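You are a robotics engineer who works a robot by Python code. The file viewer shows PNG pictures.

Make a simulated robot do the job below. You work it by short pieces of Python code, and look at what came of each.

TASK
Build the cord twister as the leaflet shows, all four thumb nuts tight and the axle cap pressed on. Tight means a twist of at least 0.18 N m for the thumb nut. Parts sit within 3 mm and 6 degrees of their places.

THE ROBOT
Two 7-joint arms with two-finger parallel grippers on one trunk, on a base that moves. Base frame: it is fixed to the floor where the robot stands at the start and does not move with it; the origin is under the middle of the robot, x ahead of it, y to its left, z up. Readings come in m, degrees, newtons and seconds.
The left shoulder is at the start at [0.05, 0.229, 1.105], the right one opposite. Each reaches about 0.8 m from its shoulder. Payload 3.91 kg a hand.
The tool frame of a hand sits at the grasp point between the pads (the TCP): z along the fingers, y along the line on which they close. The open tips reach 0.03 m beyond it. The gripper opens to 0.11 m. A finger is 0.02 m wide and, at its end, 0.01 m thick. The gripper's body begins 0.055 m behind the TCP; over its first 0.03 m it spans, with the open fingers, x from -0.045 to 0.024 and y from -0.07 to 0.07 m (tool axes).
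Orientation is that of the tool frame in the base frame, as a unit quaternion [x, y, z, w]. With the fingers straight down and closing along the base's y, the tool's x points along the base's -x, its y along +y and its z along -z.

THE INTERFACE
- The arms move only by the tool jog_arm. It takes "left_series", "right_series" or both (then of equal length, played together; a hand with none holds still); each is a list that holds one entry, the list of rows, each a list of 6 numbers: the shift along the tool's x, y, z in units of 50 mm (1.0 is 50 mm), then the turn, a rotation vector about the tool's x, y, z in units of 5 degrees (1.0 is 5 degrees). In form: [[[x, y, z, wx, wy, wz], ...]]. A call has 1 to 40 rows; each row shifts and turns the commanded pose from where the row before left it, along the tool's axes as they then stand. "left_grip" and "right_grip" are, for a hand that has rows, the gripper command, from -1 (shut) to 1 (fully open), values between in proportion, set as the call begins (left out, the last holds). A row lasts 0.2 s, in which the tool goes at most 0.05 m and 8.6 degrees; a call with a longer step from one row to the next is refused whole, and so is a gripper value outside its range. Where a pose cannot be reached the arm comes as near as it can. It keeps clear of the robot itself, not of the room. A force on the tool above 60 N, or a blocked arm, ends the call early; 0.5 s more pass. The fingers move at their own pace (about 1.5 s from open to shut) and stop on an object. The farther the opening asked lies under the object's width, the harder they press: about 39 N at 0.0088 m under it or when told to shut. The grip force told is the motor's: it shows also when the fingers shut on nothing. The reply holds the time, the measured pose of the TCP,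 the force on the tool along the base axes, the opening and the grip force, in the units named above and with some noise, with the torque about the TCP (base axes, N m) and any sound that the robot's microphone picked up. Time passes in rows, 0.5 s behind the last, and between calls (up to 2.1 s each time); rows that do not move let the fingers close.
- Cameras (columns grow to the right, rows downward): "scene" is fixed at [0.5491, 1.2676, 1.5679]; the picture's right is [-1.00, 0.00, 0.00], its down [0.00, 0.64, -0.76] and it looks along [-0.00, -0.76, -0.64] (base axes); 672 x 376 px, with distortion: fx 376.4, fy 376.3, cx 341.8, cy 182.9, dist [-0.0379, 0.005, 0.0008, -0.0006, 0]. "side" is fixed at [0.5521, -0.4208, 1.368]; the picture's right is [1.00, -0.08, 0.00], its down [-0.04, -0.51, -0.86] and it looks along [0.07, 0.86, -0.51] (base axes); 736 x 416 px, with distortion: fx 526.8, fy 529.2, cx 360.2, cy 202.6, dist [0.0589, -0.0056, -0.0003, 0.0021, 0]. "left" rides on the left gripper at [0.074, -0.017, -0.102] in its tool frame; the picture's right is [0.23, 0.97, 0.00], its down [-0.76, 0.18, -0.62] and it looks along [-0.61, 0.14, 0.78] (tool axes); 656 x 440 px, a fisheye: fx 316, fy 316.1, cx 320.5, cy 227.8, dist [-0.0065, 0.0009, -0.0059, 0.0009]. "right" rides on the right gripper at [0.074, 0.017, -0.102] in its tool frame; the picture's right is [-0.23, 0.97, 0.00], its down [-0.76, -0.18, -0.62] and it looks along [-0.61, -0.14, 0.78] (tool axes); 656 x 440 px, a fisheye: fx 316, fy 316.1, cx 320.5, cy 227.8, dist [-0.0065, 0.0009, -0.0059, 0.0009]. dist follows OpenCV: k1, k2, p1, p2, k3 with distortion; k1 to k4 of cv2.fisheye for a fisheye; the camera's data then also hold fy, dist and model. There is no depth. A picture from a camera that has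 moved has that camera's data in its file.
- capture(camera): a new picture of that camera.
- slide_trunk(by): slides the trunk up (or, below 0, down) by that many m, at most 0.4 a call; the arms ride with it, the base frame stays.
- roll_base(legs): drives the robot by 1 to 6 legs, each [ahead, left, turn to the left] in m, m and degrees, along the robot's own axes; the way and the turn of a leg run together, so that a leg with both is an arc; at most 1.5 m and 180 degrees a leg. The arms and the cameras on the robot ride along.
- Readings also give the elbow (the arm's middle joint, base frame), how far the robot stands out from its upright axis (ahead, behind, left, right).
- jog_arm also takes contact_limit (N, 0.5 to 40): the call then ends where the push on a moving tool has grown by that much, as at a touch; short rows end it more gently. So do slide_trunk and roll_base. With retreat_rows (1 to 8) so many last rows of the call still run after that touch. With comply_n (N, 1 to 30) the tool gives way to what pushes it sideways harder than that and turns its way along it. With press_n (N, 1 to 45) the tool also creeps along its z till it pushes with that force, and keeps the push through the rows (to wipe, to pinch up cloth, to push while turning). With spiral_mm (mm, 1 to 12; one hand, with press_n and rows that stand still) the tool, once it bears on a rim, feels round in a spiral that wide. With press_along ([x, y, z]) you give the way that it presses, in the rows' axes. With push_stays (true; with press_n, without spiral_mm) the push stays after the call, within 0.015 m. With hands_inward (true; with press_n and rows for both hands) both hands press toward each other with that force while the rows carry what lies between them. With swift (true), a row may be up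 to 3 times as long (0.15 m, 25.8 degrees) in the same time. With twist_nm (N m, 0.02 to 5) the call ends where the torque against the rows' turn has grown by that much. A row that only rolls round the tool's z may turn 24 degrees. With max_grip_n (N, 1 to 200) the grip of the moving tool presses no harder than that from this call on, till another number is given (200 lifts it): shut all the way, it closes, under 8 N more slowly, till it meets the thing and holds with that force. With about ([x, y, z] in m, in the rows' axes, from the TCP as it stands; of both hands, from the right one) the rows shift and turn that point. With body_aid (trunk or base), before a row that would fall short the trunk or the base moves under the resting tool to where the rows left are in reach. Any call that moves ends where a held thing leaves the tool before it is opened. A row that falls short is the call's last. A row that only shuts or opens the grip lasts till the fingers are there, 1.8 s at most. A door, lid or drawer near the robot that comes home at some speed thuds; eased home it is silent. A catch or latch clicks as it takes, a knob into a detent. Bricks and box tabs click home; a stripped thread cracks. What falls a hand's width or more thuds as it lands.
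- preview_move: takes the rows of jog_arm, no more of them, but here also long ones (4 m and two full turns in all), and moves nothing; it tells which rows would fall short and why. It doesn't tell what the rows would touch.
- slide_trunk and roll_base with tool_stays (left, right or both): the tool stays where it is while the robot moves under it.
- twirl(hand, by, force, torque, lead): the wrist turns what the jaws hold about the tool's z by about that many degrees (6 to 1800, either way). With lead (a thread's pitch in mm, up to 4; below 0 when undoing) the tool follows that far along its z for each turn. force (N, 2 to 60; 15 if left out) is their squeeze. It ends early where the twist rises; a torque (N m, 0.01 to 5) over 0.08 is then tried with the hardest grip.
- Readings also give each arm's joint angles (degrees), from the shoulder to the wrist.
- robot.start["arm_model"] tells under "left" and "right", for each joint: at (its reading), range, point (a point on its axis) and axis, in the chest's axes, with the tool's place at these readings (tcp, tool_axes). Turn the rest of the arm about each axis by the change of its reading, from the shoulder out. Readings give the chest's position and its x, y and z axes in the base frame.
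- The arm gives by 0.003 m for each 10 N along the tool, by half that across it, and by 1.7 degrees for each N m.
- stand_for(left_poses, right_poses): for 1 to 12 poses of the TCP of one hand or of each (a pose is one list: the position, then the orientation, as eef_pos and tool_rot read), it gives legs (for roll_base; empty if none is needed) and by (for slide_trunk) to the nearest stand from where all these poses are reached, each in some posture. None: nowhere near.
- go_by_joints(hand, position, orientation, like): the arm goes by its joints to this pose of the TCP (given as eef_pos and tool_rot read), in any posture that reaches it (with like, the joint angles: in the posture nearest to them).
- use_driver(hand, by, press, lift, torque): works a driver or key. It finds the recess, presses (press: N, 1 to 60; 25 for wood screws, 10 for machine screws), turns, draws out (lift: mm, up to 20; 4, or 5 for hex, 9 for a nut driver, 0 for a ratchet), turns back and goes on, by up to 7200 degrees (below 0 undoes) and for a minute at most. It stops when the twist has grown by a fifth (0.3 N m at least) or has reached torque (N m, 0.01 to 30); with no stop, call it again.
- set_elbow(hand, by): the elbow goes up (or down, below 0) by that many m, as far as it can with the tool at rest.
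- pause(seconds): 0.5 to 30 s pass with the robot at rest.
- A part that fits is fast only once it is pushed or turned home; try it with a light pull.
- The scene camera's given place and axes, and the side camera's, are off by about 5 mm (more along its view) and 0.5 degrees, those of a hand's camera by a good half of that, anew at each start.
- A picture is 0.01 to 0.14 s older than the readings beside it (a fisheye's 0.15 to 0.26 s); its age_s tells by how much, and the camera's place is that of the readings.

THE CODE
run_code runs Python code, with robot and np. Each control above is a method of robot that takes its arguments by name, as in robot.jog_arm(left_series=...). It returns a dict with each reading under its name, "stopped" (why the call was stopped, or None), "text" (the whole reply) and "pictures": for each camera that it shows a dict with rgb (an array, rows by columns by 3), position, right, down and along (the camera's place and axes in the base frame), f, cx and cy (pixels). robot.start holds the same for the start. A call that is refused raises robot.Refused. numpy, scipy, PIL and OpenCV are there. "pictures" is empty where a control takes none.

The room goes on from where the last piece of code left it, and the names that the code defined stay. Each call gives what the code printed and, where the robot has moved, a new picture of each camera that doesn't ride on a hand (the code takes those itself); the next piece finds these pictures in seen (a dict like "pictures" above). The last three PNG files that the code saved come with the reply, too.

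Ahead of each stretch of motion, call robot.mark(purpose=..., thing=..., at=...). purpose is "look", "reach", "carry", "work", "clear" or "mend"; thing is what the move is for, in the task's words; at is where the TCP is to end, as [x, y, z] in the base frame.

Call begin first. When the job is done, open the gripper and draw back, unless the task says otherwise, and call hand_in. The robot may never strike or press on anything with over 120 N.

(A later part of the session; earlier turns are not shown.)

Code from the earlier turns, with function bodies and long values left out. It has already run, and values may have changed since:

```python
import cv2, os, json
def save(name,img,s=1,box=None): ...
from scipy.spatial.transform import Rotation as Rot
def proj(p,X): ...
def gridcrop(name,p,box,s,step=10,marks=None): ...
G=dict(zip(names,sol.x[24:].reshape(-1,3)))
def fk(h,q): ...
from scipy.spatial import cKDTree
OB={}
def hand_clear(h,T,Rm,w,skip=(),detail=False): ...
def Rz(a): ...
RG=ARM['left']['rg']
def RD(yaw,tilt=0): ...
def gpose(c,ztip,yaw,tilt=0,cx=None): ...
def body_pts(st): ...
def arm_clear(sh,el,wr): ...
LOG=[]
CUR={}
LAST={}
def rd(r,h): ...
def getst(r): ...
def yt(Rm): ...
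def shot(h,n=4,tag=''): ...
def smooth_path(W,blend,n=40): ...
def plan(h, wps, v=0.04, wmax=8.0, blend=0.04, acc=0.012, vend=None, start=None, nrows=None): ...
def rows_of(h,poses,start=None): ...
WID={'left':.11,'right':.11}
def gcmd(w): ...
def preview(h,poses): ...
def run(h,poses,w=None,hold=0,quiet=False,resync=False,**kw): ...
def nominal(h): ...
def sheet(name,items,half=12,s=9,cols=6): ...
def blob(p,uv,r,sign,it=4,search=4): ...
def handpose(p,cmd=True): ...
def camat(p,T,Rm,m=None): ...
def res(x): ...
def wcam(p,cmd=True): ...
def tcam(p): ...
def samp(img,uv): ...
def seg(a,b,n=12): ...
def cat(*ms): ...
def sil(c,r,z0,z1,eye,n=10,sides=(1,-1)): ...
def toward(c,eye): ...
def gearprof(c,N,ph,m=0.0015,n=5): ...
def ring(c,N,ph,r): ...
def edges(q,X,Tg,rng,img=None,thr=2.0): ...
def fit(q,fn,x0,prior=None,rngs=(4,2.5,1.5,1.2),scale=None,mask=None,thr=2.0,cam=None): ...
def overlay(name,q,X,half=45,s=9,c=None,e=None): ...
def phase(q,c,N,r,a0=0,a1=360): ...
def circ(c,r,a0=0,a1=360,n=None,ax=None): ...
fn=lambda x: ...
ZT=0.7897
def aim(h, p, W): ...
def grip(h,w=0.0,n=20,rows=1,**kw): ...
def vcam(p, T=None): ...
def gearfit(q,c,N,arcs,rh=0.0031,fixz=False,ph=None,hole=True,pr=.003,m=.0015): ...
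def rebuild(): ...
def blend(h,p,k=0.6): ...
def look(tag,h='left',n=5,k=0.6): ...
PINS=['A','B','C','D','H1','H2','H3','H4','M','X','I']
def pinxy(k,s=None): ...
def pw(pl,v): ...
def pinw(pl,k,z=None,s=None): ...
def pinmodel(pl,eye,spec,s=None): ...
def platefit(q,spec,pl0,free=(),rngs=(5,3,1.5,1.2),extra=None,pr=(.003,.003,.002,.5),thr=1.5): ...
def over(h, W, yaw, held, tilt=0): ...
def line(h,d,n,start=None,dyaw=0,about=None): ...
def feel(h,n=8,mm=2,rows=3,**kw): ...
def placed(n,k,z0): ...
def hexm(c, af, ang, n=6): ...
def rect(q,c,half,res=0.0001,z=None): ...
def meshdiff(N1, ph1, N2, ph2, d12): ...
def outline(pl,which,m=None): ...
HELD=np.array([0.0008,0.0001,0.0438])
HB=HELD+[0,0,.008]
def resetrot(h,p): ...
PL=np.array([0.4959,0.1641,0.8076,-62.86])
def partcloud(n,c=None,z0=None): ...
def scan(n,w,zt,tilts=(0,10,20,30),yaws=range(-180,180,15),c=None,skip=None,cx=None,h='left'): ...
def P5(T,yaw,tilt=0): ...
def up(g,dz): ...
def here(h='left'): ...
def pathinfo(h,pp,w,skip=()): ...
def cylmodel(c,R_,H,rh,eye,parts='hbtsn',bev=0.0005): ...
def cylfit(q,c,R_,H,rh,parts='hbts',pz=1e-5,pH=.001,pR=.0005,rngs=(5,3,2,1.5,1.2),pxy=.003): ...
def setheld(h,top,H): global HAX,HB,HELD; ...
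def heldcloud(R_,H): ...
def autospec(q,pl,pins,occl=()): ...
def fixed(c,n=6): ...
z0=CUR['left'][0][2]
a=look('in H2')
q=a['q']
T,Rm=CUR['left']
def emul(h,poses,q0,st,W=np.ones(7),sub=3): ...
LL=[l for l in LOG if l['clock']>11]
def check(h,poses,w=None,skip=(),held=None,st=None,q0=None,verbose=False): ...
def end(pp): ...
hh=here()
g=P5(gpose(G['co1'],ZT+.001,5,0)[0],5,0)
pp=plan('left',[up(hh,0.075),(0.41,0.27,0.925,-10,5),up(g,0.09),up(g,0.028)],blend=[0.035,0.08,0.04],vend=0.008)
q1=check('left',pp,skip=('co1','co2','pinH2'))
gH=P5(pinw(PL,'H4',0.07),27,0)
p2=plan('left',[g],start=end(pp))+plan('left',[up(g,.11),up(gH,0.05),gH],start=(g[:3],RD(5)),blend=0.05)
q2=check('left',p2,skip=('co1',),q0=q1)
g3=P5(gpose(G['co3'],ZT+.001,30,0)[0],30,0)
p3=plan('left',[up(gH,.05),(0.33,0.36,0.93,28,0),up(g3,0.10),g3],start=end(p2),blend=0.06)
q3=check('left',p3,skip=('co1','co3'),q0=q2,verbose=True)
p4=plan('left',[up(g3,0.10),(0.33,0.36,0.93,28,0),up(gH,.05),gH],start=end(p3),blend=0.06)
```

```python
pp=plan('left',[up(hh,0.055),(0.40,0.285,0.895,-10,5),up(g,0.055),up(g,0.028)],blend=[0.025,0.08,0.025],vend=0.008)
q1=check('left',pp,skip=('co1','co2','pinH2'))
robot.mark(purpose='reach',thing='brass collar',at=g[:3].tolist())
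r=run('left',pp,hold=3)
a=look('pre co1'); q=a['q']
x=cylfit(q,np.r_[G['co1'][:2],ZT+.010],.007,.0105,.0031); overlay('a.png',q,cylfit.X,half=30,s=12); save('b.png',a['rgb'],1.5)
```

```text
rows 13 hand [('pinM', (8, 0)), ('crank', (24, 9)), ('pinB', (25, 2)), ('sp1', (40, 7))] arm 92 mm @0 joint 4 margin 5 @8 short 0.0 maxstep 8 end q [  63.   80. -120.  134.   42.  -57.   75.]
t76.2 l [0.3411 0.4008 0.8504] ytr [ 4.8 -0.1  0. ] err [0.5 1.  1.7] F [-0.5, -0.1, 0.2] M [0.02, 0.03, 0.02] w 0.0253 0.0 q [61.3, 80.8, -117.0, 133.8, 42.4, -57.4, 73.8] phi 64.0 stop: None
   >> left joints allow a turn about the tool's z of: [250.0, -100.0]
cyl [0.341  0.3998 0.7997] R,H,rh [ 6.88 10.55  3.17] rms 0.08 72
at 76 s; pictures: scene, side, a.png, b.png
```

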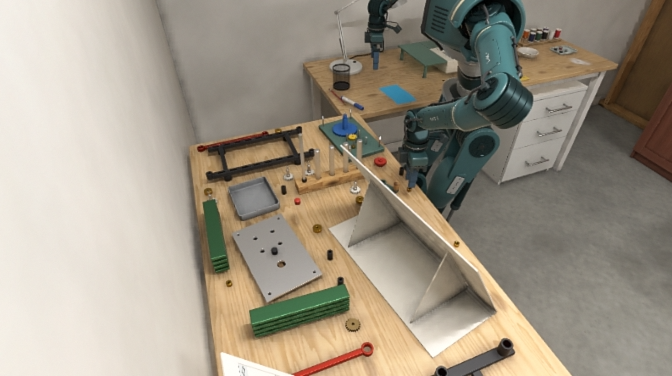

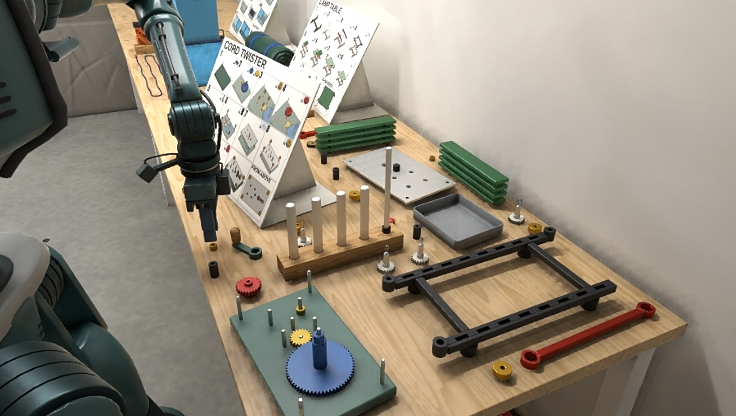

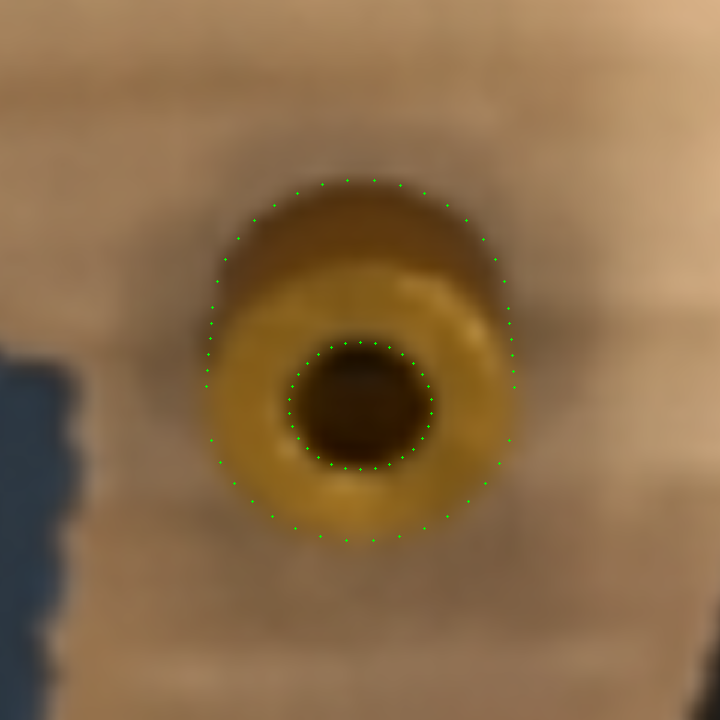

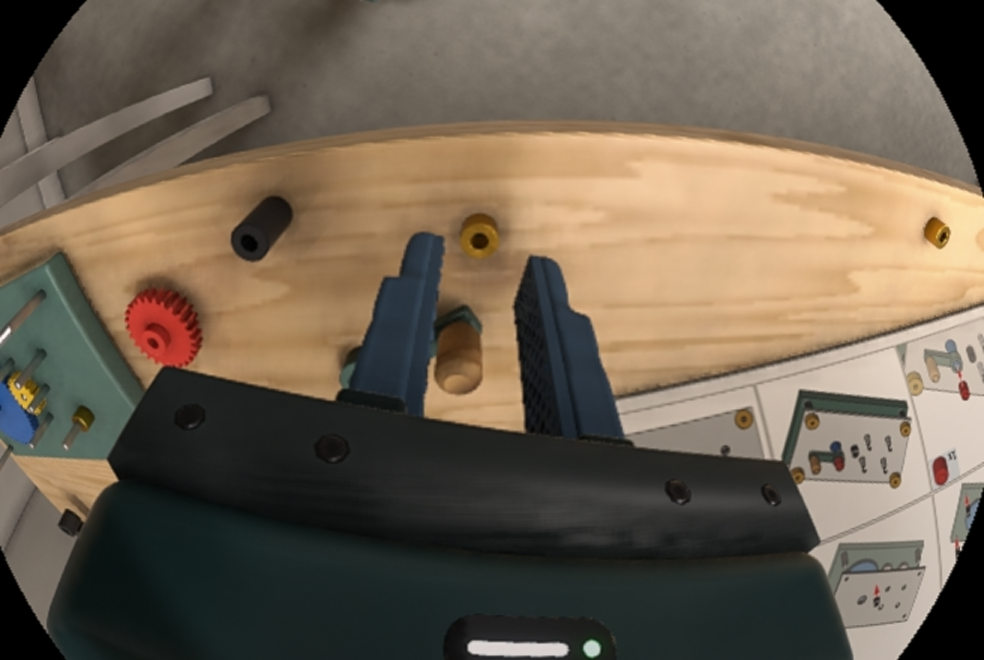

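```python
def descend_grip(h,g,n=20,v=0.012,rows=2):
    r=run(h,plan(h,[g],v=v,acc=0.006),contact_limit=4)
    if r['stopped'] and CUR[h][0][2]-g[2]>0.003: return False
    r=grip(h,0,n,rows); return True
g=P5(gpose(x,ZT+.0008,5,0)[0],5,0)
if descend_grip('left',g):
    a=look('grip co1'); q=a['q']
    x2=cylfit(q,x[:3],.007,.0106,.0031,'hBT',pH=1e-4,pR=1e-4); setheld('left',x2,.01); print(HELD)
    t1=overlay(None,q,cylfit.X,half=35,s=10,c=(323,175)); del OB['co1']; hh=here()
    g=over('left',pinw(PL,'H4',0.038),20,HB)
    pp=plan('left',[up(hh,0.06),(0.405,0.28,0.895,12,0),up(g,0.018),g],blend=[0.025,0.08,0.015],vend=0.006)
    check('left',pp,held=heldcloud(.007,.015))
    robot.mark(purpose='carry',thing='brass collar',at=(g[:3]-[0,0,.03]).tolist())
    r=run('left',pp,hold=3)
    a=look('over H4'); q=a['q']; T,Rm=CUR['left']
    t2=overlay(None,q,cylmodel(T+Rm@HELD,.007,.0106,.0031,q['position'],'hBT')[0],half=35,s=10,c=(323,175))
    save('a.png',np.hstack([t1,t2]))
    X=np.vstack([np.vstack([circ(pinw(PL,k),.0028,n=12)[0],circ(pinw(PL,k,0),.003,n=12)[0]]) for k in PINS])
    overlay('b.png',q,X,half=(220,130),s=3.2,c=(340,160))
```

```text
t78.0 l [0.3423 0.4007 0.8207] ytr [ 4.8 -0.1  0. ] err [1.3 0.9 0.2] F [0.3, 0.2, 0.0] M [-0.01, -0.03, 0.03] w 0.0253 0.0 q [57.7, 76.6, -117.6, 128.8, 39.1, -54.1, 76.6] phi 61.0 stop: None
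   >> left joints allow a turn about the tool's z of: [260.0, -100.0]
t79.7 l [0.3423 0.4007 0.8206] ytr [ 4.8 -0.1  0. ] err [1.3 0.9 0.1] F [0.7, -0.5, 0.3] M [0.04, 0.02, 0.03] w 0.0117 17.1 q [57.7, 76.6, -117.6, 128.7, 39.0, -54.1, 76.7] phi 61.0 stop: None
   >> left joints allow a turn about the tool's z of: [260.0, -100.0]
cyl [0.3408 0.4005 0.7997] R,H,rh [ 6.92 10.56  3.1 ] rms 0.15 54
[0.0005 0.     0.0207]
rows 15 hand [('pinH4', (9, 14)), ('crank', (22, 0)), ('pinA', (23, 8)), ('pinH1', (26, 10))] arm 88 mm @9 joint 4 margin 5 @3 short 0.0 maxstep 8 end q [ 66.  23. -99. 105.  63. -79. 107.]
  held [26 27 26 34 38 48 44 39 23 21 22 21 15  7  5]
t83.4 l [0.4856 0.1291 0.8772] ytr [20.1 -0.  -0.2] err [-0.2 -2.3  0.9] F [-0.1, 0.1, -0.3] M [0.0, -0.01, -0.02] w 0.0117 17.1 q [67.4, 22.4, -100.8, 105.5, 64.1, -77.8, 108.0] phi 96.00000000000001 stop: None
   >> left joints allow a turn about the tool's z of: [290.0, -110.0]
at 83 s; pictures: scene, side, a.png, b.png
```

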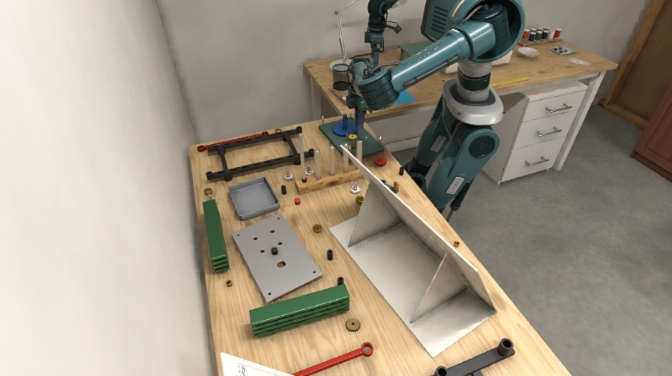

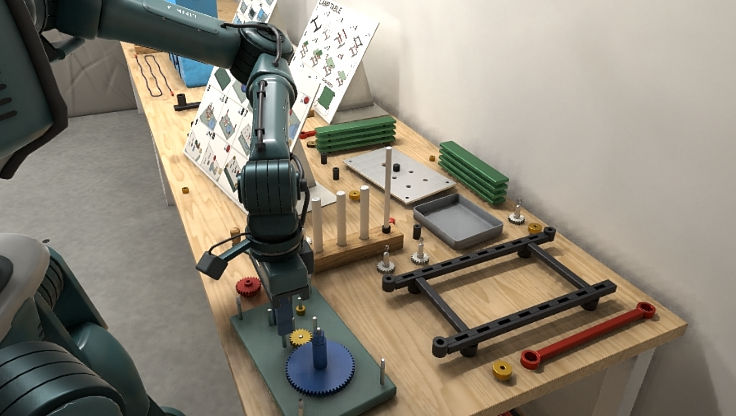

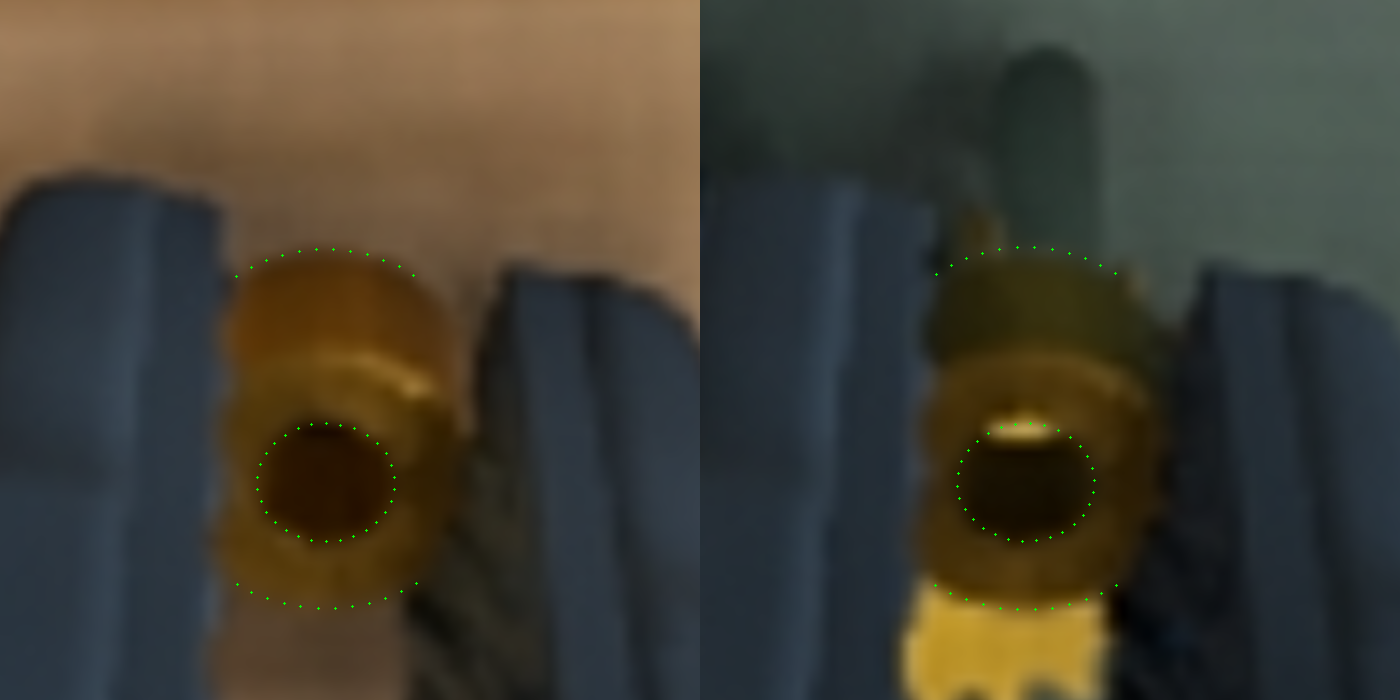

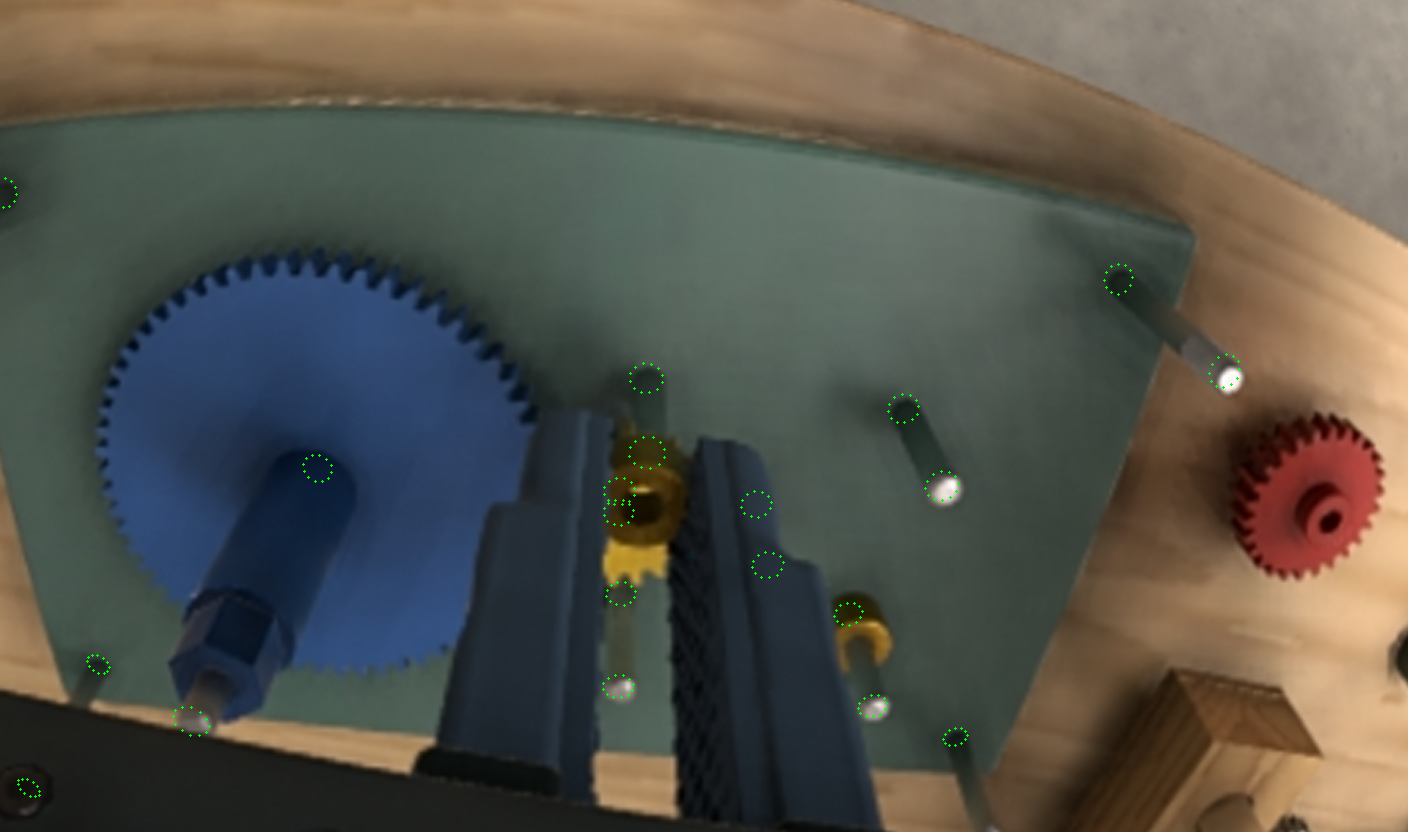

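```python
def vertical_press(h,n,mm,rows=3):
    Rm=CUR[h][1]; al=Rm.T@[0,0,-1.]
    return feel(h,n,mm,rows,**({'press_along':[float(v) for v in al]} if al[2]<0.9995 else {}))
def insert(h,pl,k,ztop,zend,lim=5,gain=0.85,dyaw=0,step=0.004,extra=0.002,spiral=True):
    # held part's bottom centre HB goes down pin k from above ztop to zend (heights over the plate)
    T,Rm=CUR[h]; B=T+Rm@HB; d=pinw(pl,k,zend)-B; print('offset',(d*1000).round(2),'gap',round((B[2]-pl[2]-ztop)*1000,1))
    gap=B[2]-pl[2]-ztop; d1=max(gap-0.003,0)
    p1=line(h,[d[0]*gain,d[1]*gain,-d1*.6],1,dyaw=dyaw,about=B); p1+=line(h,[0,0,-d1*.4],1,p1[-1]); p1+=line(h,[0,0,-0.002],1,p1[-1]); rest=-d[2]+extra-d1-.002
    p2=line(h,[0,0,-rest],int(np.ceil(rest/step)),p1[-1])
    r=run(h,p1+p2,contact_limit=lim); left=(CUR[h][0]+CUR[h][1]@HB)[2]-pl[2]; print('bottom now at %.1f mm'%(left*1000))
    if spiral and r['stopped'] and left>ztop-0.0035:
        r=vertical_press(h,7,2); left=(CUR[h][0]+CUR[h][1]@HB)[2]-pl[2]; print('after feeling: bottom at %.1f mm'%(left*1000))
    return left
x=platefit(q,dict(H1='tbs',H2='t',H4='b',H3='t',A='tbs',B='b',C='b',D='b'),PL,rngs=(3,2,1.5,1.2,1.2),extra=lambda pl:outline(pl,dict(a0=(.2,.85),b1=(.05,.15))))
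left=insert('left',x,'H4',.0303,.009,extra=0)
a=look('in H4'); q=a['q']
overlay('a.png',q,np.vstack([circ(pinw(PL,'H4'),.003)[0],circ(pinw(PL,'H4',0.01),.007)[0]]),half=50,s=9,c=(323,175))
```

```text
plate [0.4963 0.1648 0.8077] -62.88 {} sd [0.04 0.05 0.07] 0.03 rms 0.22 158
offset [  0.76   1.92 -28.78] gap 7.5
t85.7 l [0.486  0.1322 0.8485] ytr [20.1 -0.  -0.1] err [-0.1  0.3  1.1] F [0.8, -0.6, 0.0] M [-0.02, -0.02, 0.04] w 0.0117 17.4 q [64.6, 21.9, -102.1, 102.2, 61.5, -75.2, 106.6] phi 95.0 stop: None
   >> left joints allow a turn about the tool's z of: [290.0, -110.0]
bottom now at 9.0 mm
at 86 s; pictures: scene, side, a.png
```

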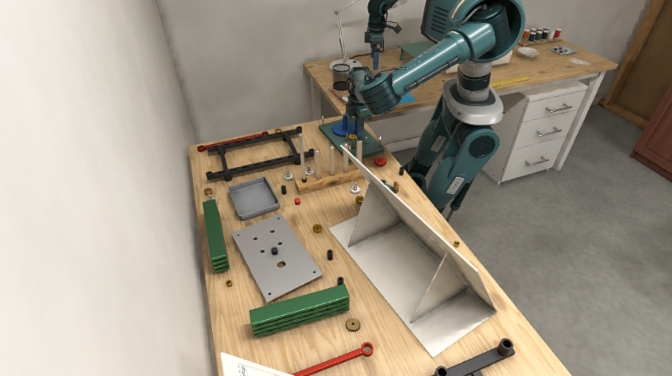

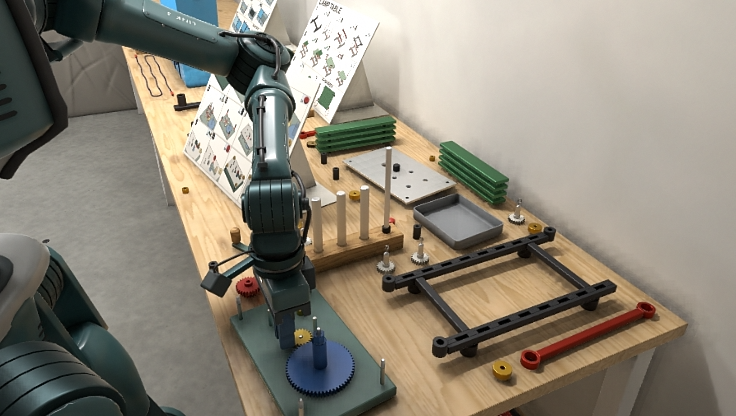

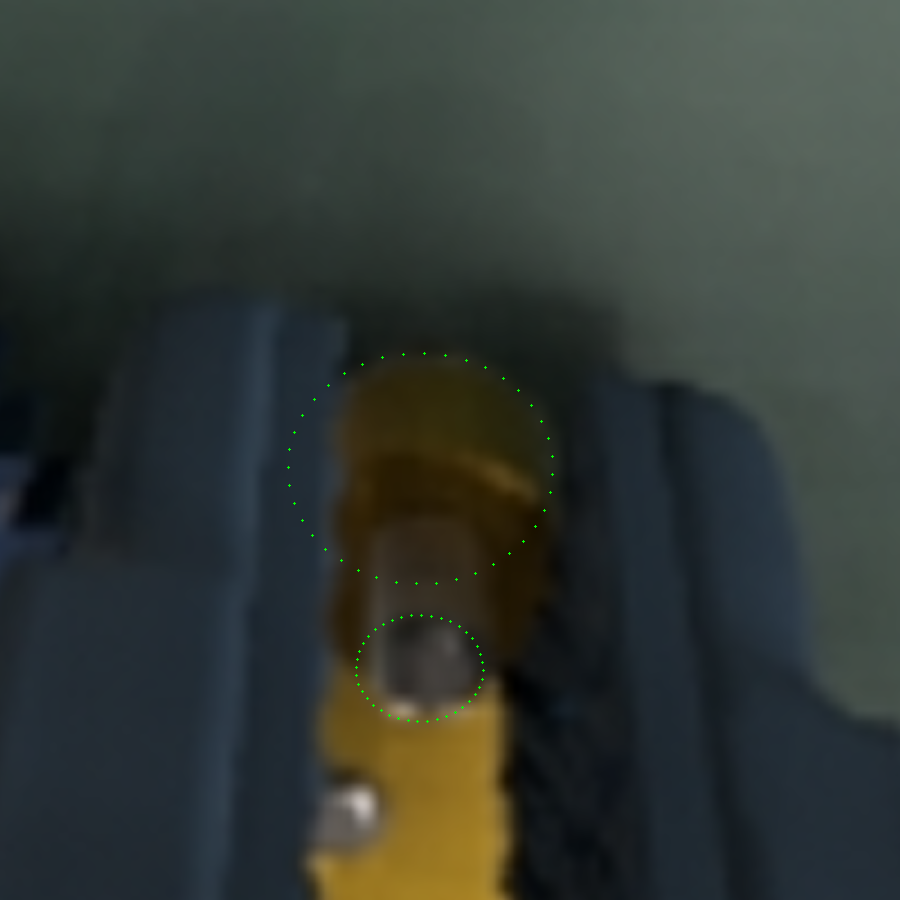

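```python
placed('co1','H4',0)
robot.mark(purpose='clear',thing='brass collar',at=(CUR['left'][0]+[0,0,.05]).tolist())
r=grip('left',0.025,None,2)
a=look('rel H4'); q=a['q']
overlay('a.png',q,np.vstack([circ(pinw(PL,'H4'),.003)[0],circ(pinw(PL,'H4',0.01),.007)[0]]),half=50,s=9,c=(323,175))
hh=here(); g=P5(gpose(G['co3'],ZT+.001,35,0)[0],35,0)
pp=plan('left',[up(hh,0.05),(0.405,0.28,0.895,22,0),(0.335,0.45,0.885,30,0),up(g,0.05),up(g,0.028)],blend=[0.025,0.08,0.08,0.02],vend=0.008)
q1=check('left',pp,skip=('co1','co3','pinH4'),verbose=False); preview('left',pp)
```

```text
t86.6 l [0.4859 0.1322 0.8484] ytr [20.1 -0.  -0.1] err [-0.1  0.1  0.4] F [0.4, 1.0, 0.2] M [-0.01, -0.04, 0.04] w 0.0244 0.0 q [64.6, 21.9, -102.1, 102.2, 61.5, -75.2, 106.6] phi 95.0 stop: None
   >> left joints allow a turn about the tool's z of: [290.0, -110.0]
rows 19 hand [('pinM', (8, 0)), ('pinA', (24, 4)), ('pinH1', (30, 2)), ('crank', (30, 9))] arm 90 mm @3 joint 4 margin 6 @9 short 0.0 maxstep 9 end q [  57.  112. -119.  113.   74.  -30.   42.]
preview: every row is in reach
at 87 s; pictures: scene, side, a.png
```

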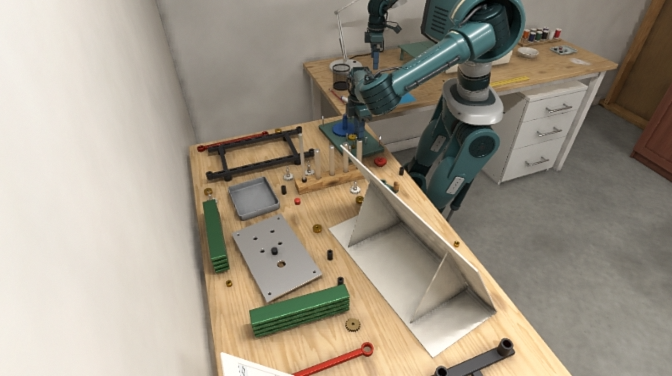

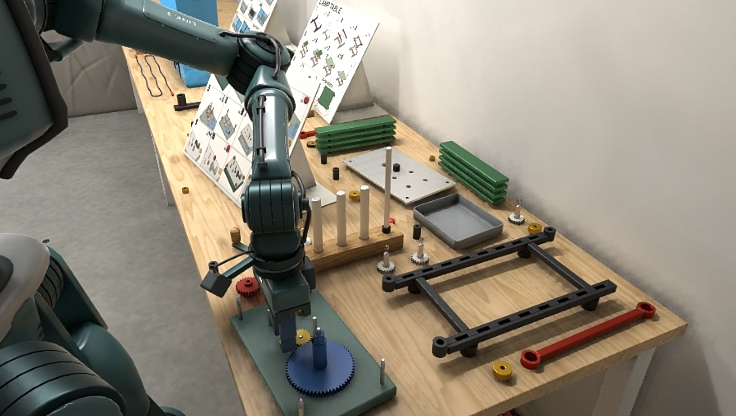

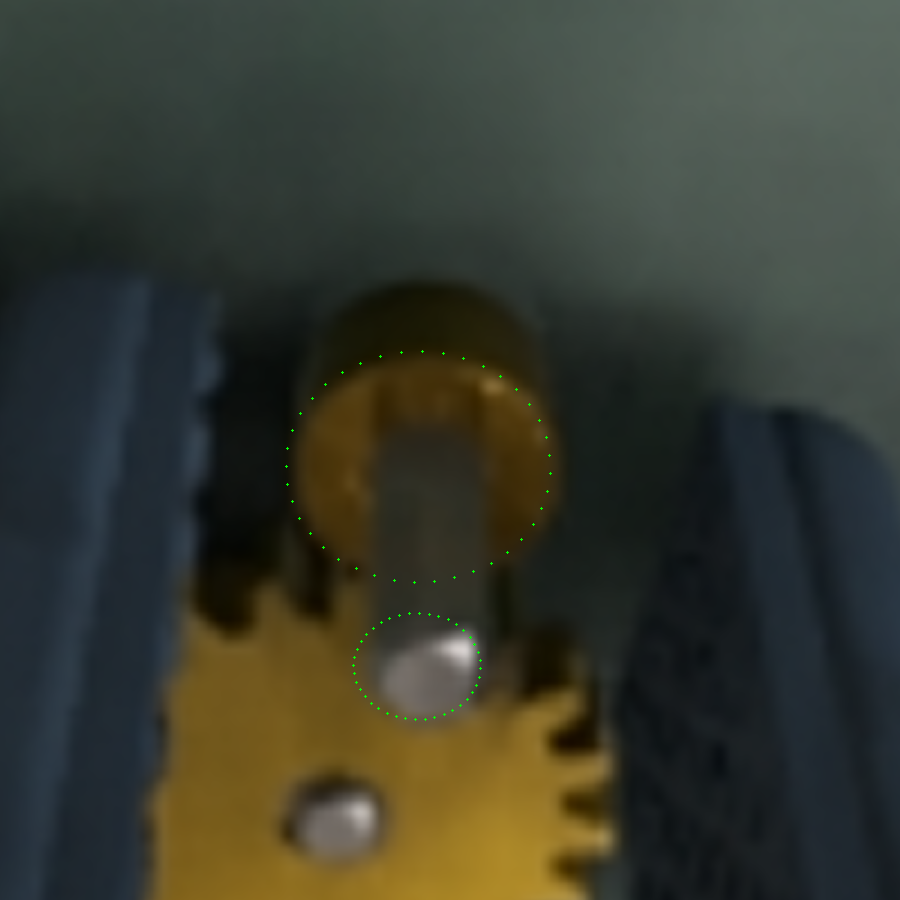

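```python
robot.mark(purpose='reach',thing='brass collar',at=g[:3].tolist())
r=run('left',pp,hold=3)
a=look('pre co3'); q=a['q']
x=cylfit(q,np.r_[G['co3'][:2],ZT+.010],.007,.0105,.0031); t0_=overlay(None,q,cylfit.X,half=35,s=10)
ok=fit.rms<0.2 and abs(x[3]-.007)<.0004
if ok and descend_grip('left',P5(gpose(x,ZT+.0008,35,0)[0],35,0)):
    a=look('grip co3'); q=a['q']
    x2=cylfit(q,x[:3],.007,.0106,.0031,'hBT',pH=1e-4,pR=1e-4); setheld('left',x2,.01); print(HELD)
    t1=overlay(None,q,cylfit.X,half=35,s=10,c=(323,175)); del OB['co3']; hh=here()
    g=over('left',pinw(PL,'H3',0.038),10,HB)
    pp=plan('left',[up(hh,0.06),(0.335,0.45,0.885,28,0),(0.405,0.29,0.897,18,0),up(g,0.02),g],blend=[0.025,0.08,0.08,0.015],vend=0.006)
    check('left',pp,held=heldcloud(.007,.015)); preview('left',pp)
    save('a.png',np.hstack([t0_,t1]))
else: save('a.png',t0_)
```

```text
t91.1 l [0.2474 0.6171 0.849 ] ytr [34.6 -0.1  0. ] err [2.  0.1 0.3] F [0.0, -0.5, -0.6] M [0.0, -0.01, 0.03] w 0.0244 0.0 q [54.9, 110.2, -118.5, 111.9, 73.4, -29.0, 42.6] phi 35.0 stop: None
   >> left joints allow a turn about the tool's z of: [360.0, -150.0]
cyl [0.2465 0.6187 0.7997] R,H,rh [ 6.54 11.6   3.36] rms 0.17 72
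at 91 s; pictures: scene, side, a.png
```

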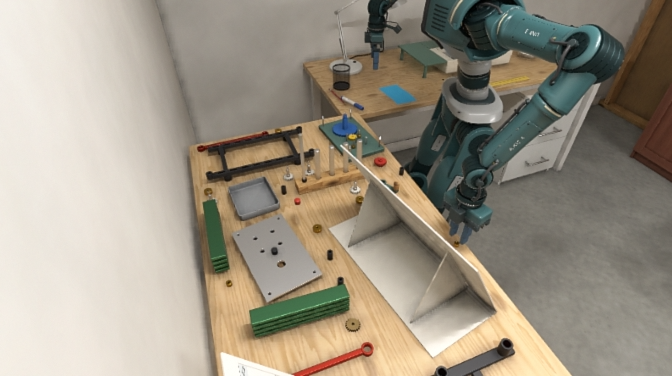

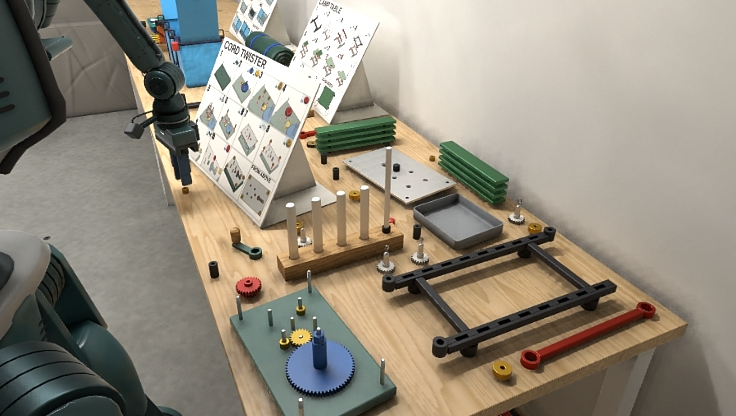

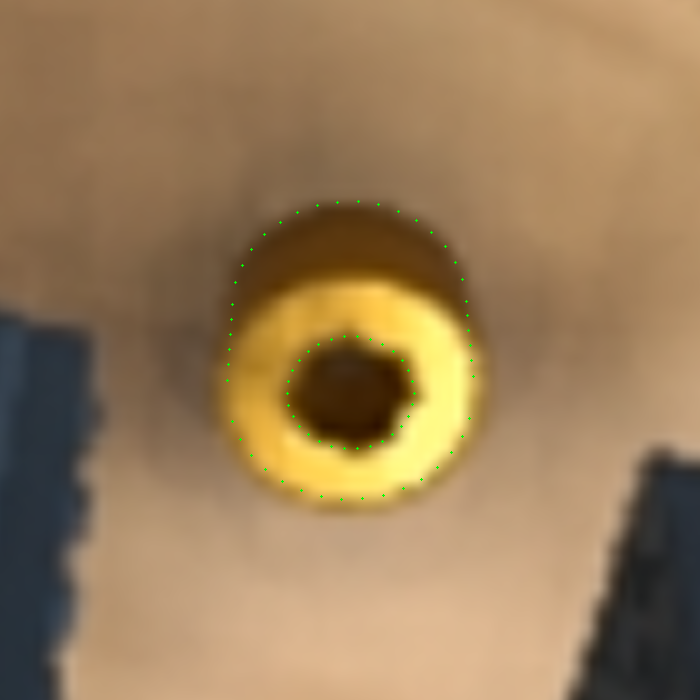

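```python
if descend_grip('left',P5(gpose(x,ZT+.0008,35,0)[0],35,0)):
    a=look('grip co3'); q=a['q']
    x2=cylfit(q,x[:3],.007,.0106,.0031,'hBT',pH=1e-4,pR=1e-4); setheld('left',x2,.01); print(HELD)
    t1=overlay(None,q,cylfit.X,half=35,s=10,c=(323,175)); del OB['co3']; hh=here()
    g=over('left',pinw(PL,'H3',0.038),10,HB)
    pp=plan('left',[up(hh,0.06),(0.335,0.45,0.885,28,0),(0.405,0.29,0.897,18,0),up(g,0.02),g],blend=[0.025,0.08,0.08,0.015],vend=0.006)
    check('left',pp,held=heldcloud(.007,.015)); preview('left',pp)
    save('a.png',t1)
```

```text
t92.8 l [0.2462 0.6192 0.8227] ytr [35.2 -0.1  0. ] err [-0.3  0.5  2.2] F [-0.1, 0.4, -0.3] M [-0.03, 0.02, 0.01] w 0.0244 0.1 q [54.7, 104.9, -122.5, 107.5, 71.4, -24.4, 46.8] phi 29.999999999999996 stop: None
   >> left joints allow a turn about the tool's z of: [230.0, -150.0]
t94.5 l [0.2462 0.6193 0.8226] ytr [35.2 -0.1  0. ] err [-0.3  0.6  2.1] F [-0.3, -0.6, -0.1] M [-0.01, -0.01, 0.0] w 0.0115 17.1 q [54.7, 104.9, -122.5, 107.5, 71.4, -24.4, 46.8] phi 29.999999999999996 stop: None
   >> left joints allow a turn about the tool's z of: [230.0, -150.0]
cyl [0.2466 0.6192 0.7997] R,H,rh [ 7.05 10.57  3.26] rms 0.2 53
[-0.      0.0001  0.0215]
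rows 21 hand [('pinH3', (10, 20)), ('pinH2', (29, 16)), ('crank', (29, 8)), ('rod1', (44, 13))] arm 94 mm @16 joint 4 margin 7 @9 short 0.0 maxstep 9 end q [ 68.  25. -99.  99.  67. -76.  89.]
  held [58 62 74 81 84 87 87 52 28 29 46 53 46 51 42 24 24 23 16  8  5]
preview: every row is in reach
at 94 s; pictures: scene, side, a.png
```

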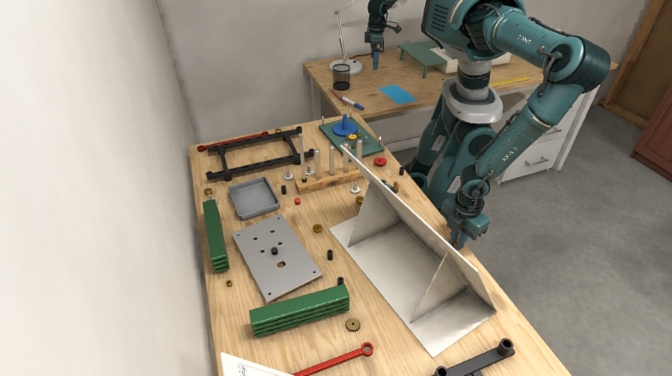

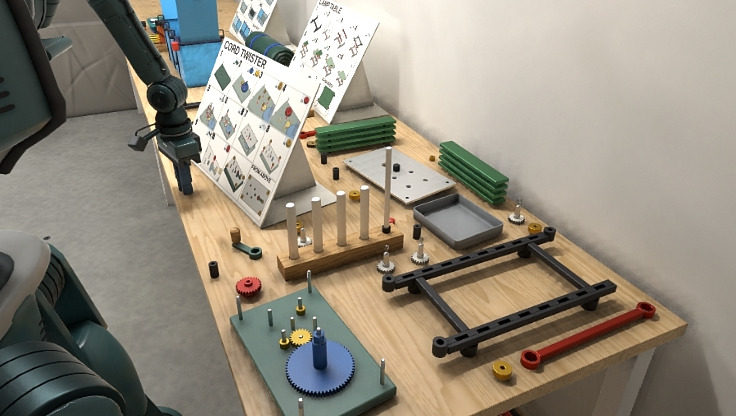

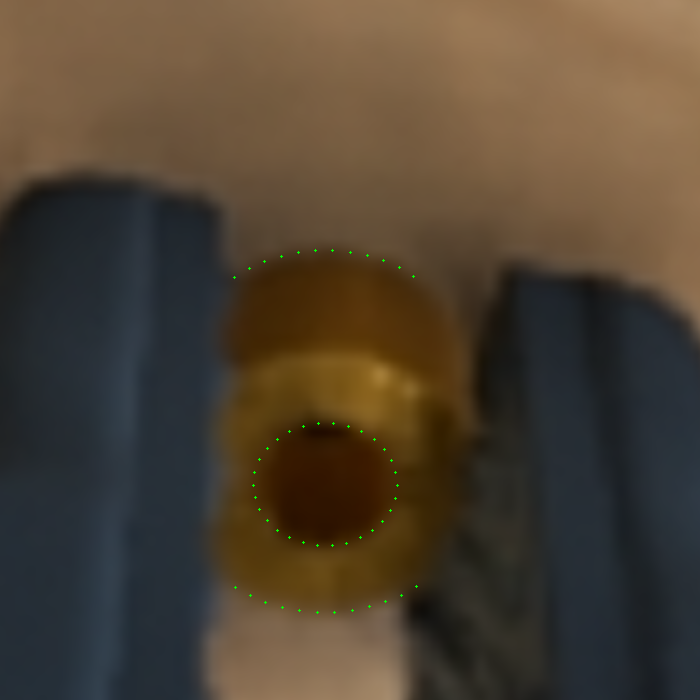

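```python
def pinsover(name,q,pl,half=(220,130),s=3.2,c=(340,150),extra=None):
    X=np.vstack([np.vstack([circ(pinw(pl,k),.0028,n=12)[0],circ(pinw(pl,k,0),.003,n=12)[0]]) for k in PINS]) if extra is None else extra
    return overlay(name,q,X,half=half,s=s,c=c)
robot.mark(purpose='carry',thing='brass collar',at=(g[:3]-[0,0,.03]).tolist())
r=run('left',pp,hold=3)
a=look('over H3'); q=a['q']; T,Rm=CUR['left']
x=platefit(q,dict(H1='tbs',H2='t',H4='t',M='tbs',A='tbs',B='tbs',D='tbs'),PL,rngs=(3,2,1.5,1.2,1.2))
pinsover('a.png',q,x,extra=np.vstack([platefit.X,cylmodel(T+Rm@HELD,.007,.0106,.0031,q['position'],'hBT')[0]]),half=(220,120))
```

```text
t99.8 l [0.5279 0.153  0.8762] ytr [10.   0.1 -0.1] err [-0.8 -0.4 -0.9] F [-0.3, 0.5, 0.2] M [0.0, -0.03, -0.01] w 0.0115 16.9 q [68.8, 24.6, -100.1, 98.8, 67.2, -75.0, 89.0] phi 92.0 stop: None
   >> left joints allow a turn about the tool's z of: [260.0, -130.0]
plate [0.4949 0.1652 0.808 ] -62.79 {} sd [0.02 0.03 0.07] 0.01 rms 0.22 190
at 100 s; pictures: scene, side, a.png
```

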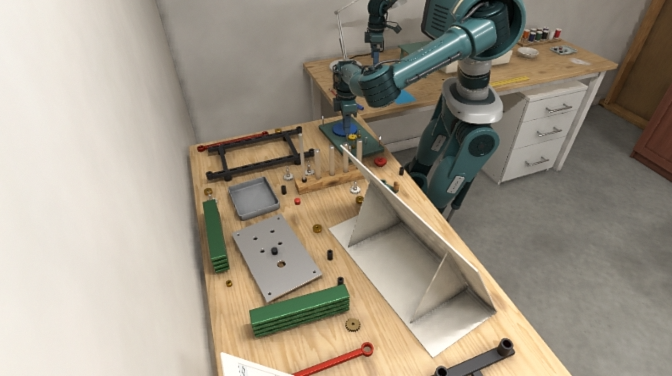

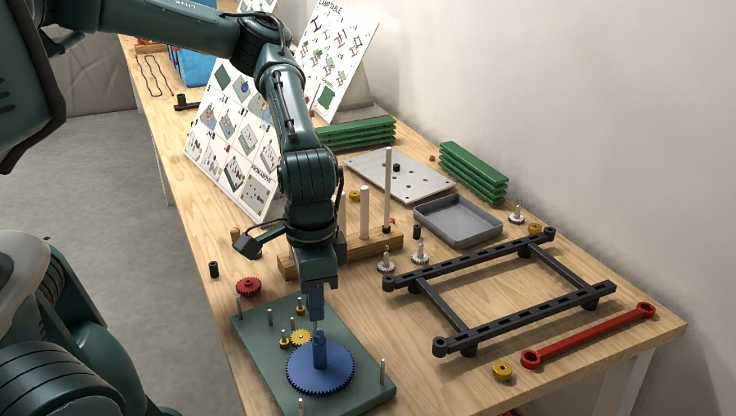

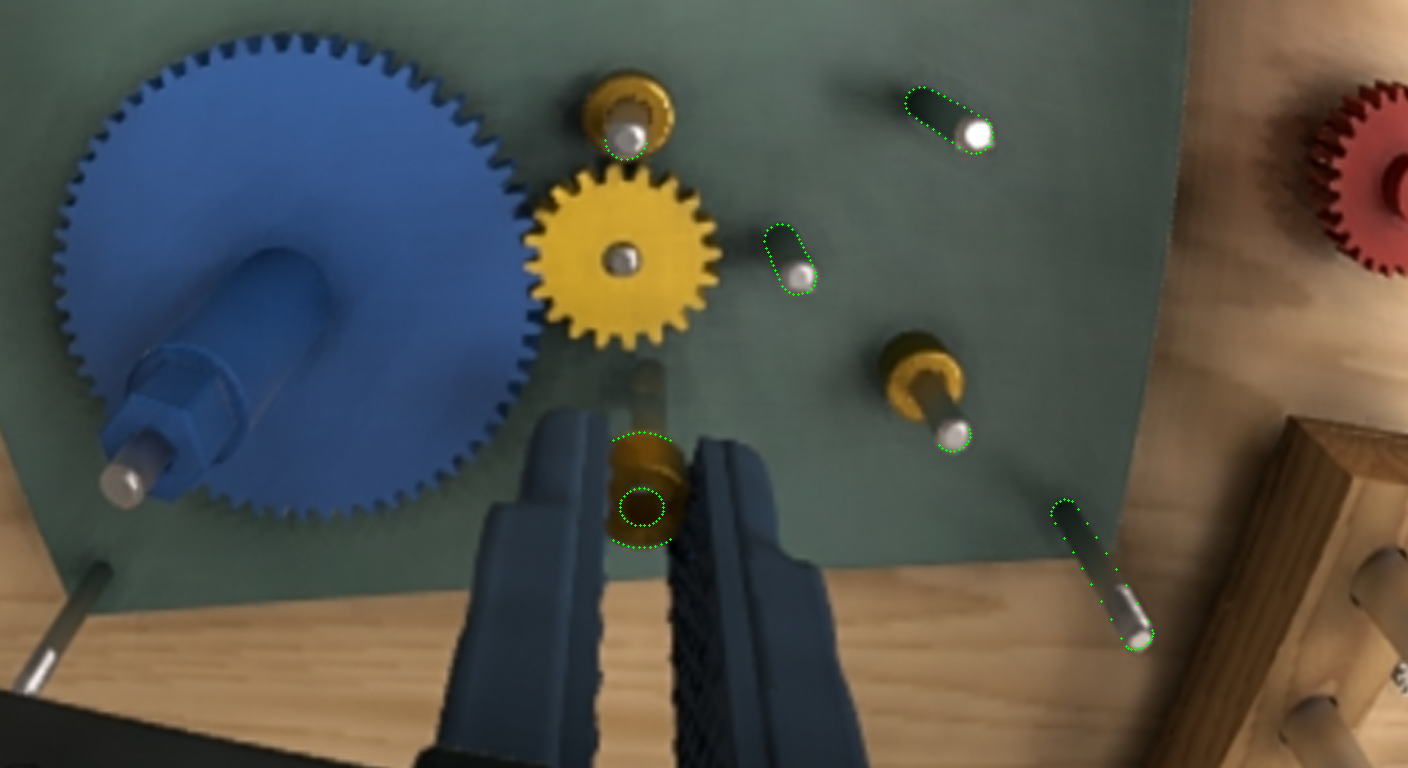

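```python
left=insert('left',x,'H3',.0303,.009,extra=0)
if left<0.012:
    placed('co3','H3',0)
    robot.mark(purpose='clear',thing='brass collar',at=(CUR['left'][0]+[0,0,.05]).tolist())
    r=grip('left',0.025,None,2)
a=look('rel H3'); q=a['q']
overlay('a.png',q,np.vstack([circ(pinw(PL,'H3'),.003)[0],circ(pinw(PL,'H3',0.01),.007)[0]]),half=50,s=9,c=(323,175))
scan('co4',.025,ZT+.0008,(0,10,15,20,25),yaws=range(-60,121,15))
```

```text
offset [ -0.75   1.03 -28.18] gap 6.9
t102.1 l [0.5292 0.1546 0.8481] ytr [10.1  0.1 -0. ] err [ 1.4  0.2 -0.4] F [1.2, -1.4, 0.2] M [0.01, 0.03, -0.01] w 0.0115 17.0 q [66.0, 23.7, -101.2, 95.5, 64.7, -72.5, 88.1] phi 92.0 stop: None
   >> left joints allow a turn about the tool's z of: [260.0, -130.0]
bottom now at 9.0 mm
t102.8 l [0.5291 0.1547 0.848 ] ytr [10.1  0.2  0.1] err [ 1.3  0.3 -0.5] F [0.5, -0.6, 0.7] M [0.01, -0.02, -0.02] w 0.0245 0.2 q [66.0, 23.7, -101.2, 95.5, 64.7, -72.5, 88.1] phi 92.0 stop: None
   >> left joints allow a turn about the tool's z of: [260.0, -130.0]
co4        -60  -45  -30  -15    0   15   30   45   60   75   90  105  120
  tilt  0    1   -1    0    6    6    6    6    6    4    0   -1    1    1
  tilt 10    3    5   10   12    9    9    8    4    3    5    4    3   -2
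  tilt 15    4    8   15   14    9    9    8    4    0    1    4    4   -3
  tilt 20    6   11   16   13   10    9    8    4   -1   -1    0    5   -5
  tilt 25    7    7   15   13   11    9    8    4   -2   -4   -2    0   -7
at 103 s; pictures: scene, side, a.png
```

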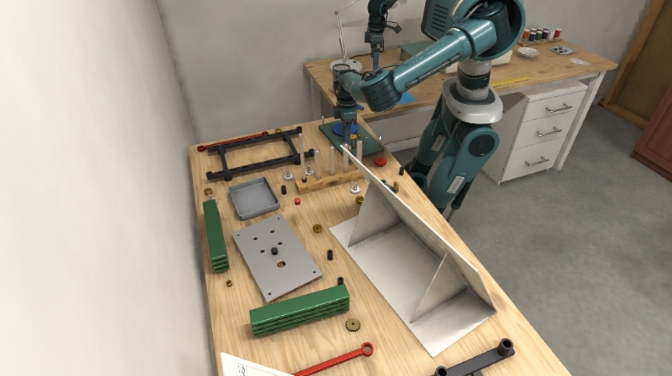

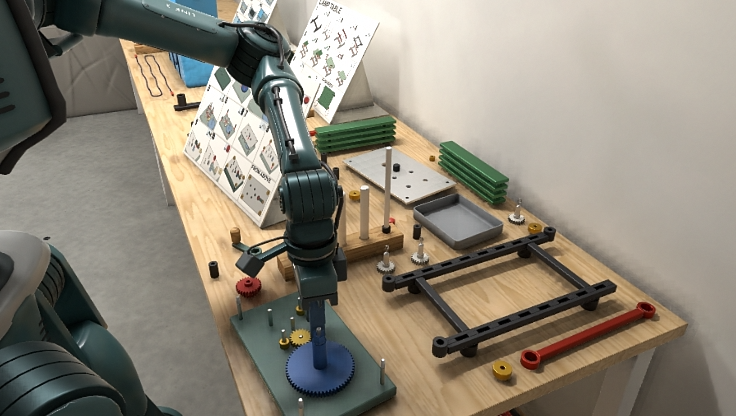

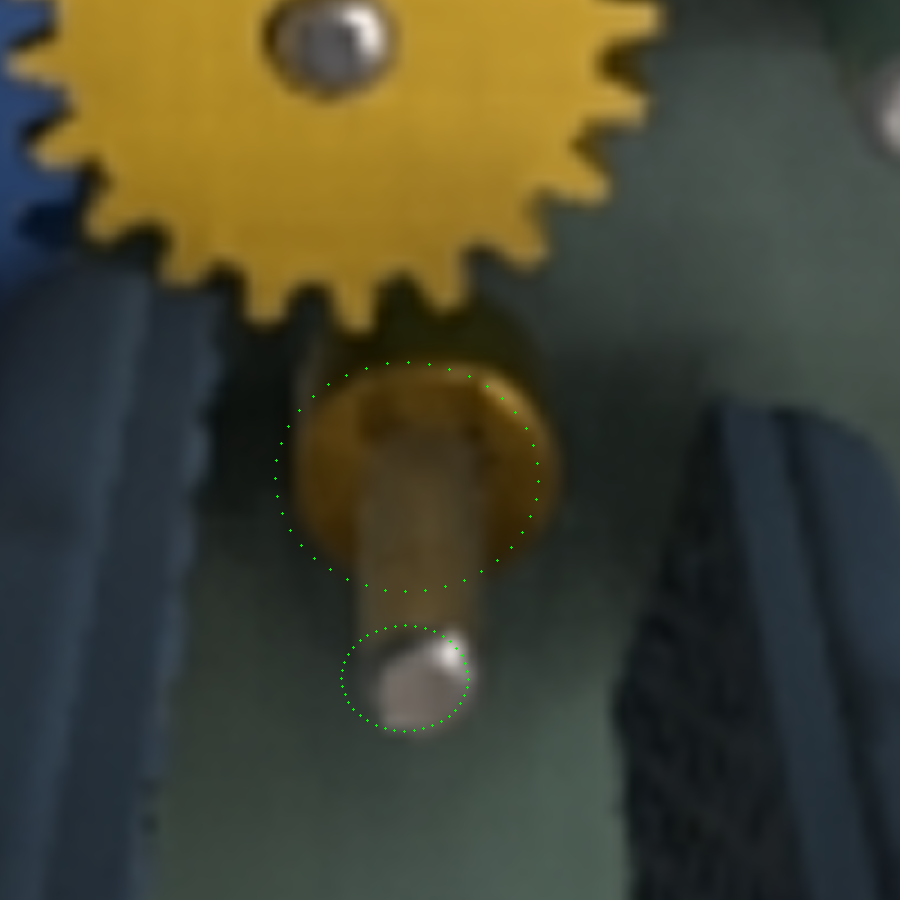

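```python
Sn=fixed('scene'); Dn=fixed('side'); st=getst(LAST)
def drawsph(im,q,box,s,sph):
    for x_,y_,z_,r_ in sph:
        c=np.array([x_,y_,z_]); d=c-q['position']; d/=np.linalg.norm(d); e1=np.cross(d,[0,0,1.]); e1/=np.linalg.norm(e1); e2=np.cross(d,e1)
        if d@q['along']<0.5: continue
        an=np.linspace(0,2*np.pi,30)[:,None]; uv=(proj(q,c+r_*(np.cos(an)*e1+np.sin(an)*e2))-box[:2]+.5)*s
        cv2.polylines(im,[uv.astype(np.int32)],False,(0,255,0),1,cv2.LINE_AA)
o=body_pts(st)
box=np.array((370,0,560,260)); im=gridcrop(None,Sn,box,4.5,20); drawsph(im,Sn,box,4.5,o); save('a.png',im)
box=np.array((0,0,260,416)); im=gridcrop(None,Dn,box,2.8,20); drawsph(im,Dn,box,2.8,o); save('b.png',im)
```

```text
at 103 s; pictures: a.png, b.png
```

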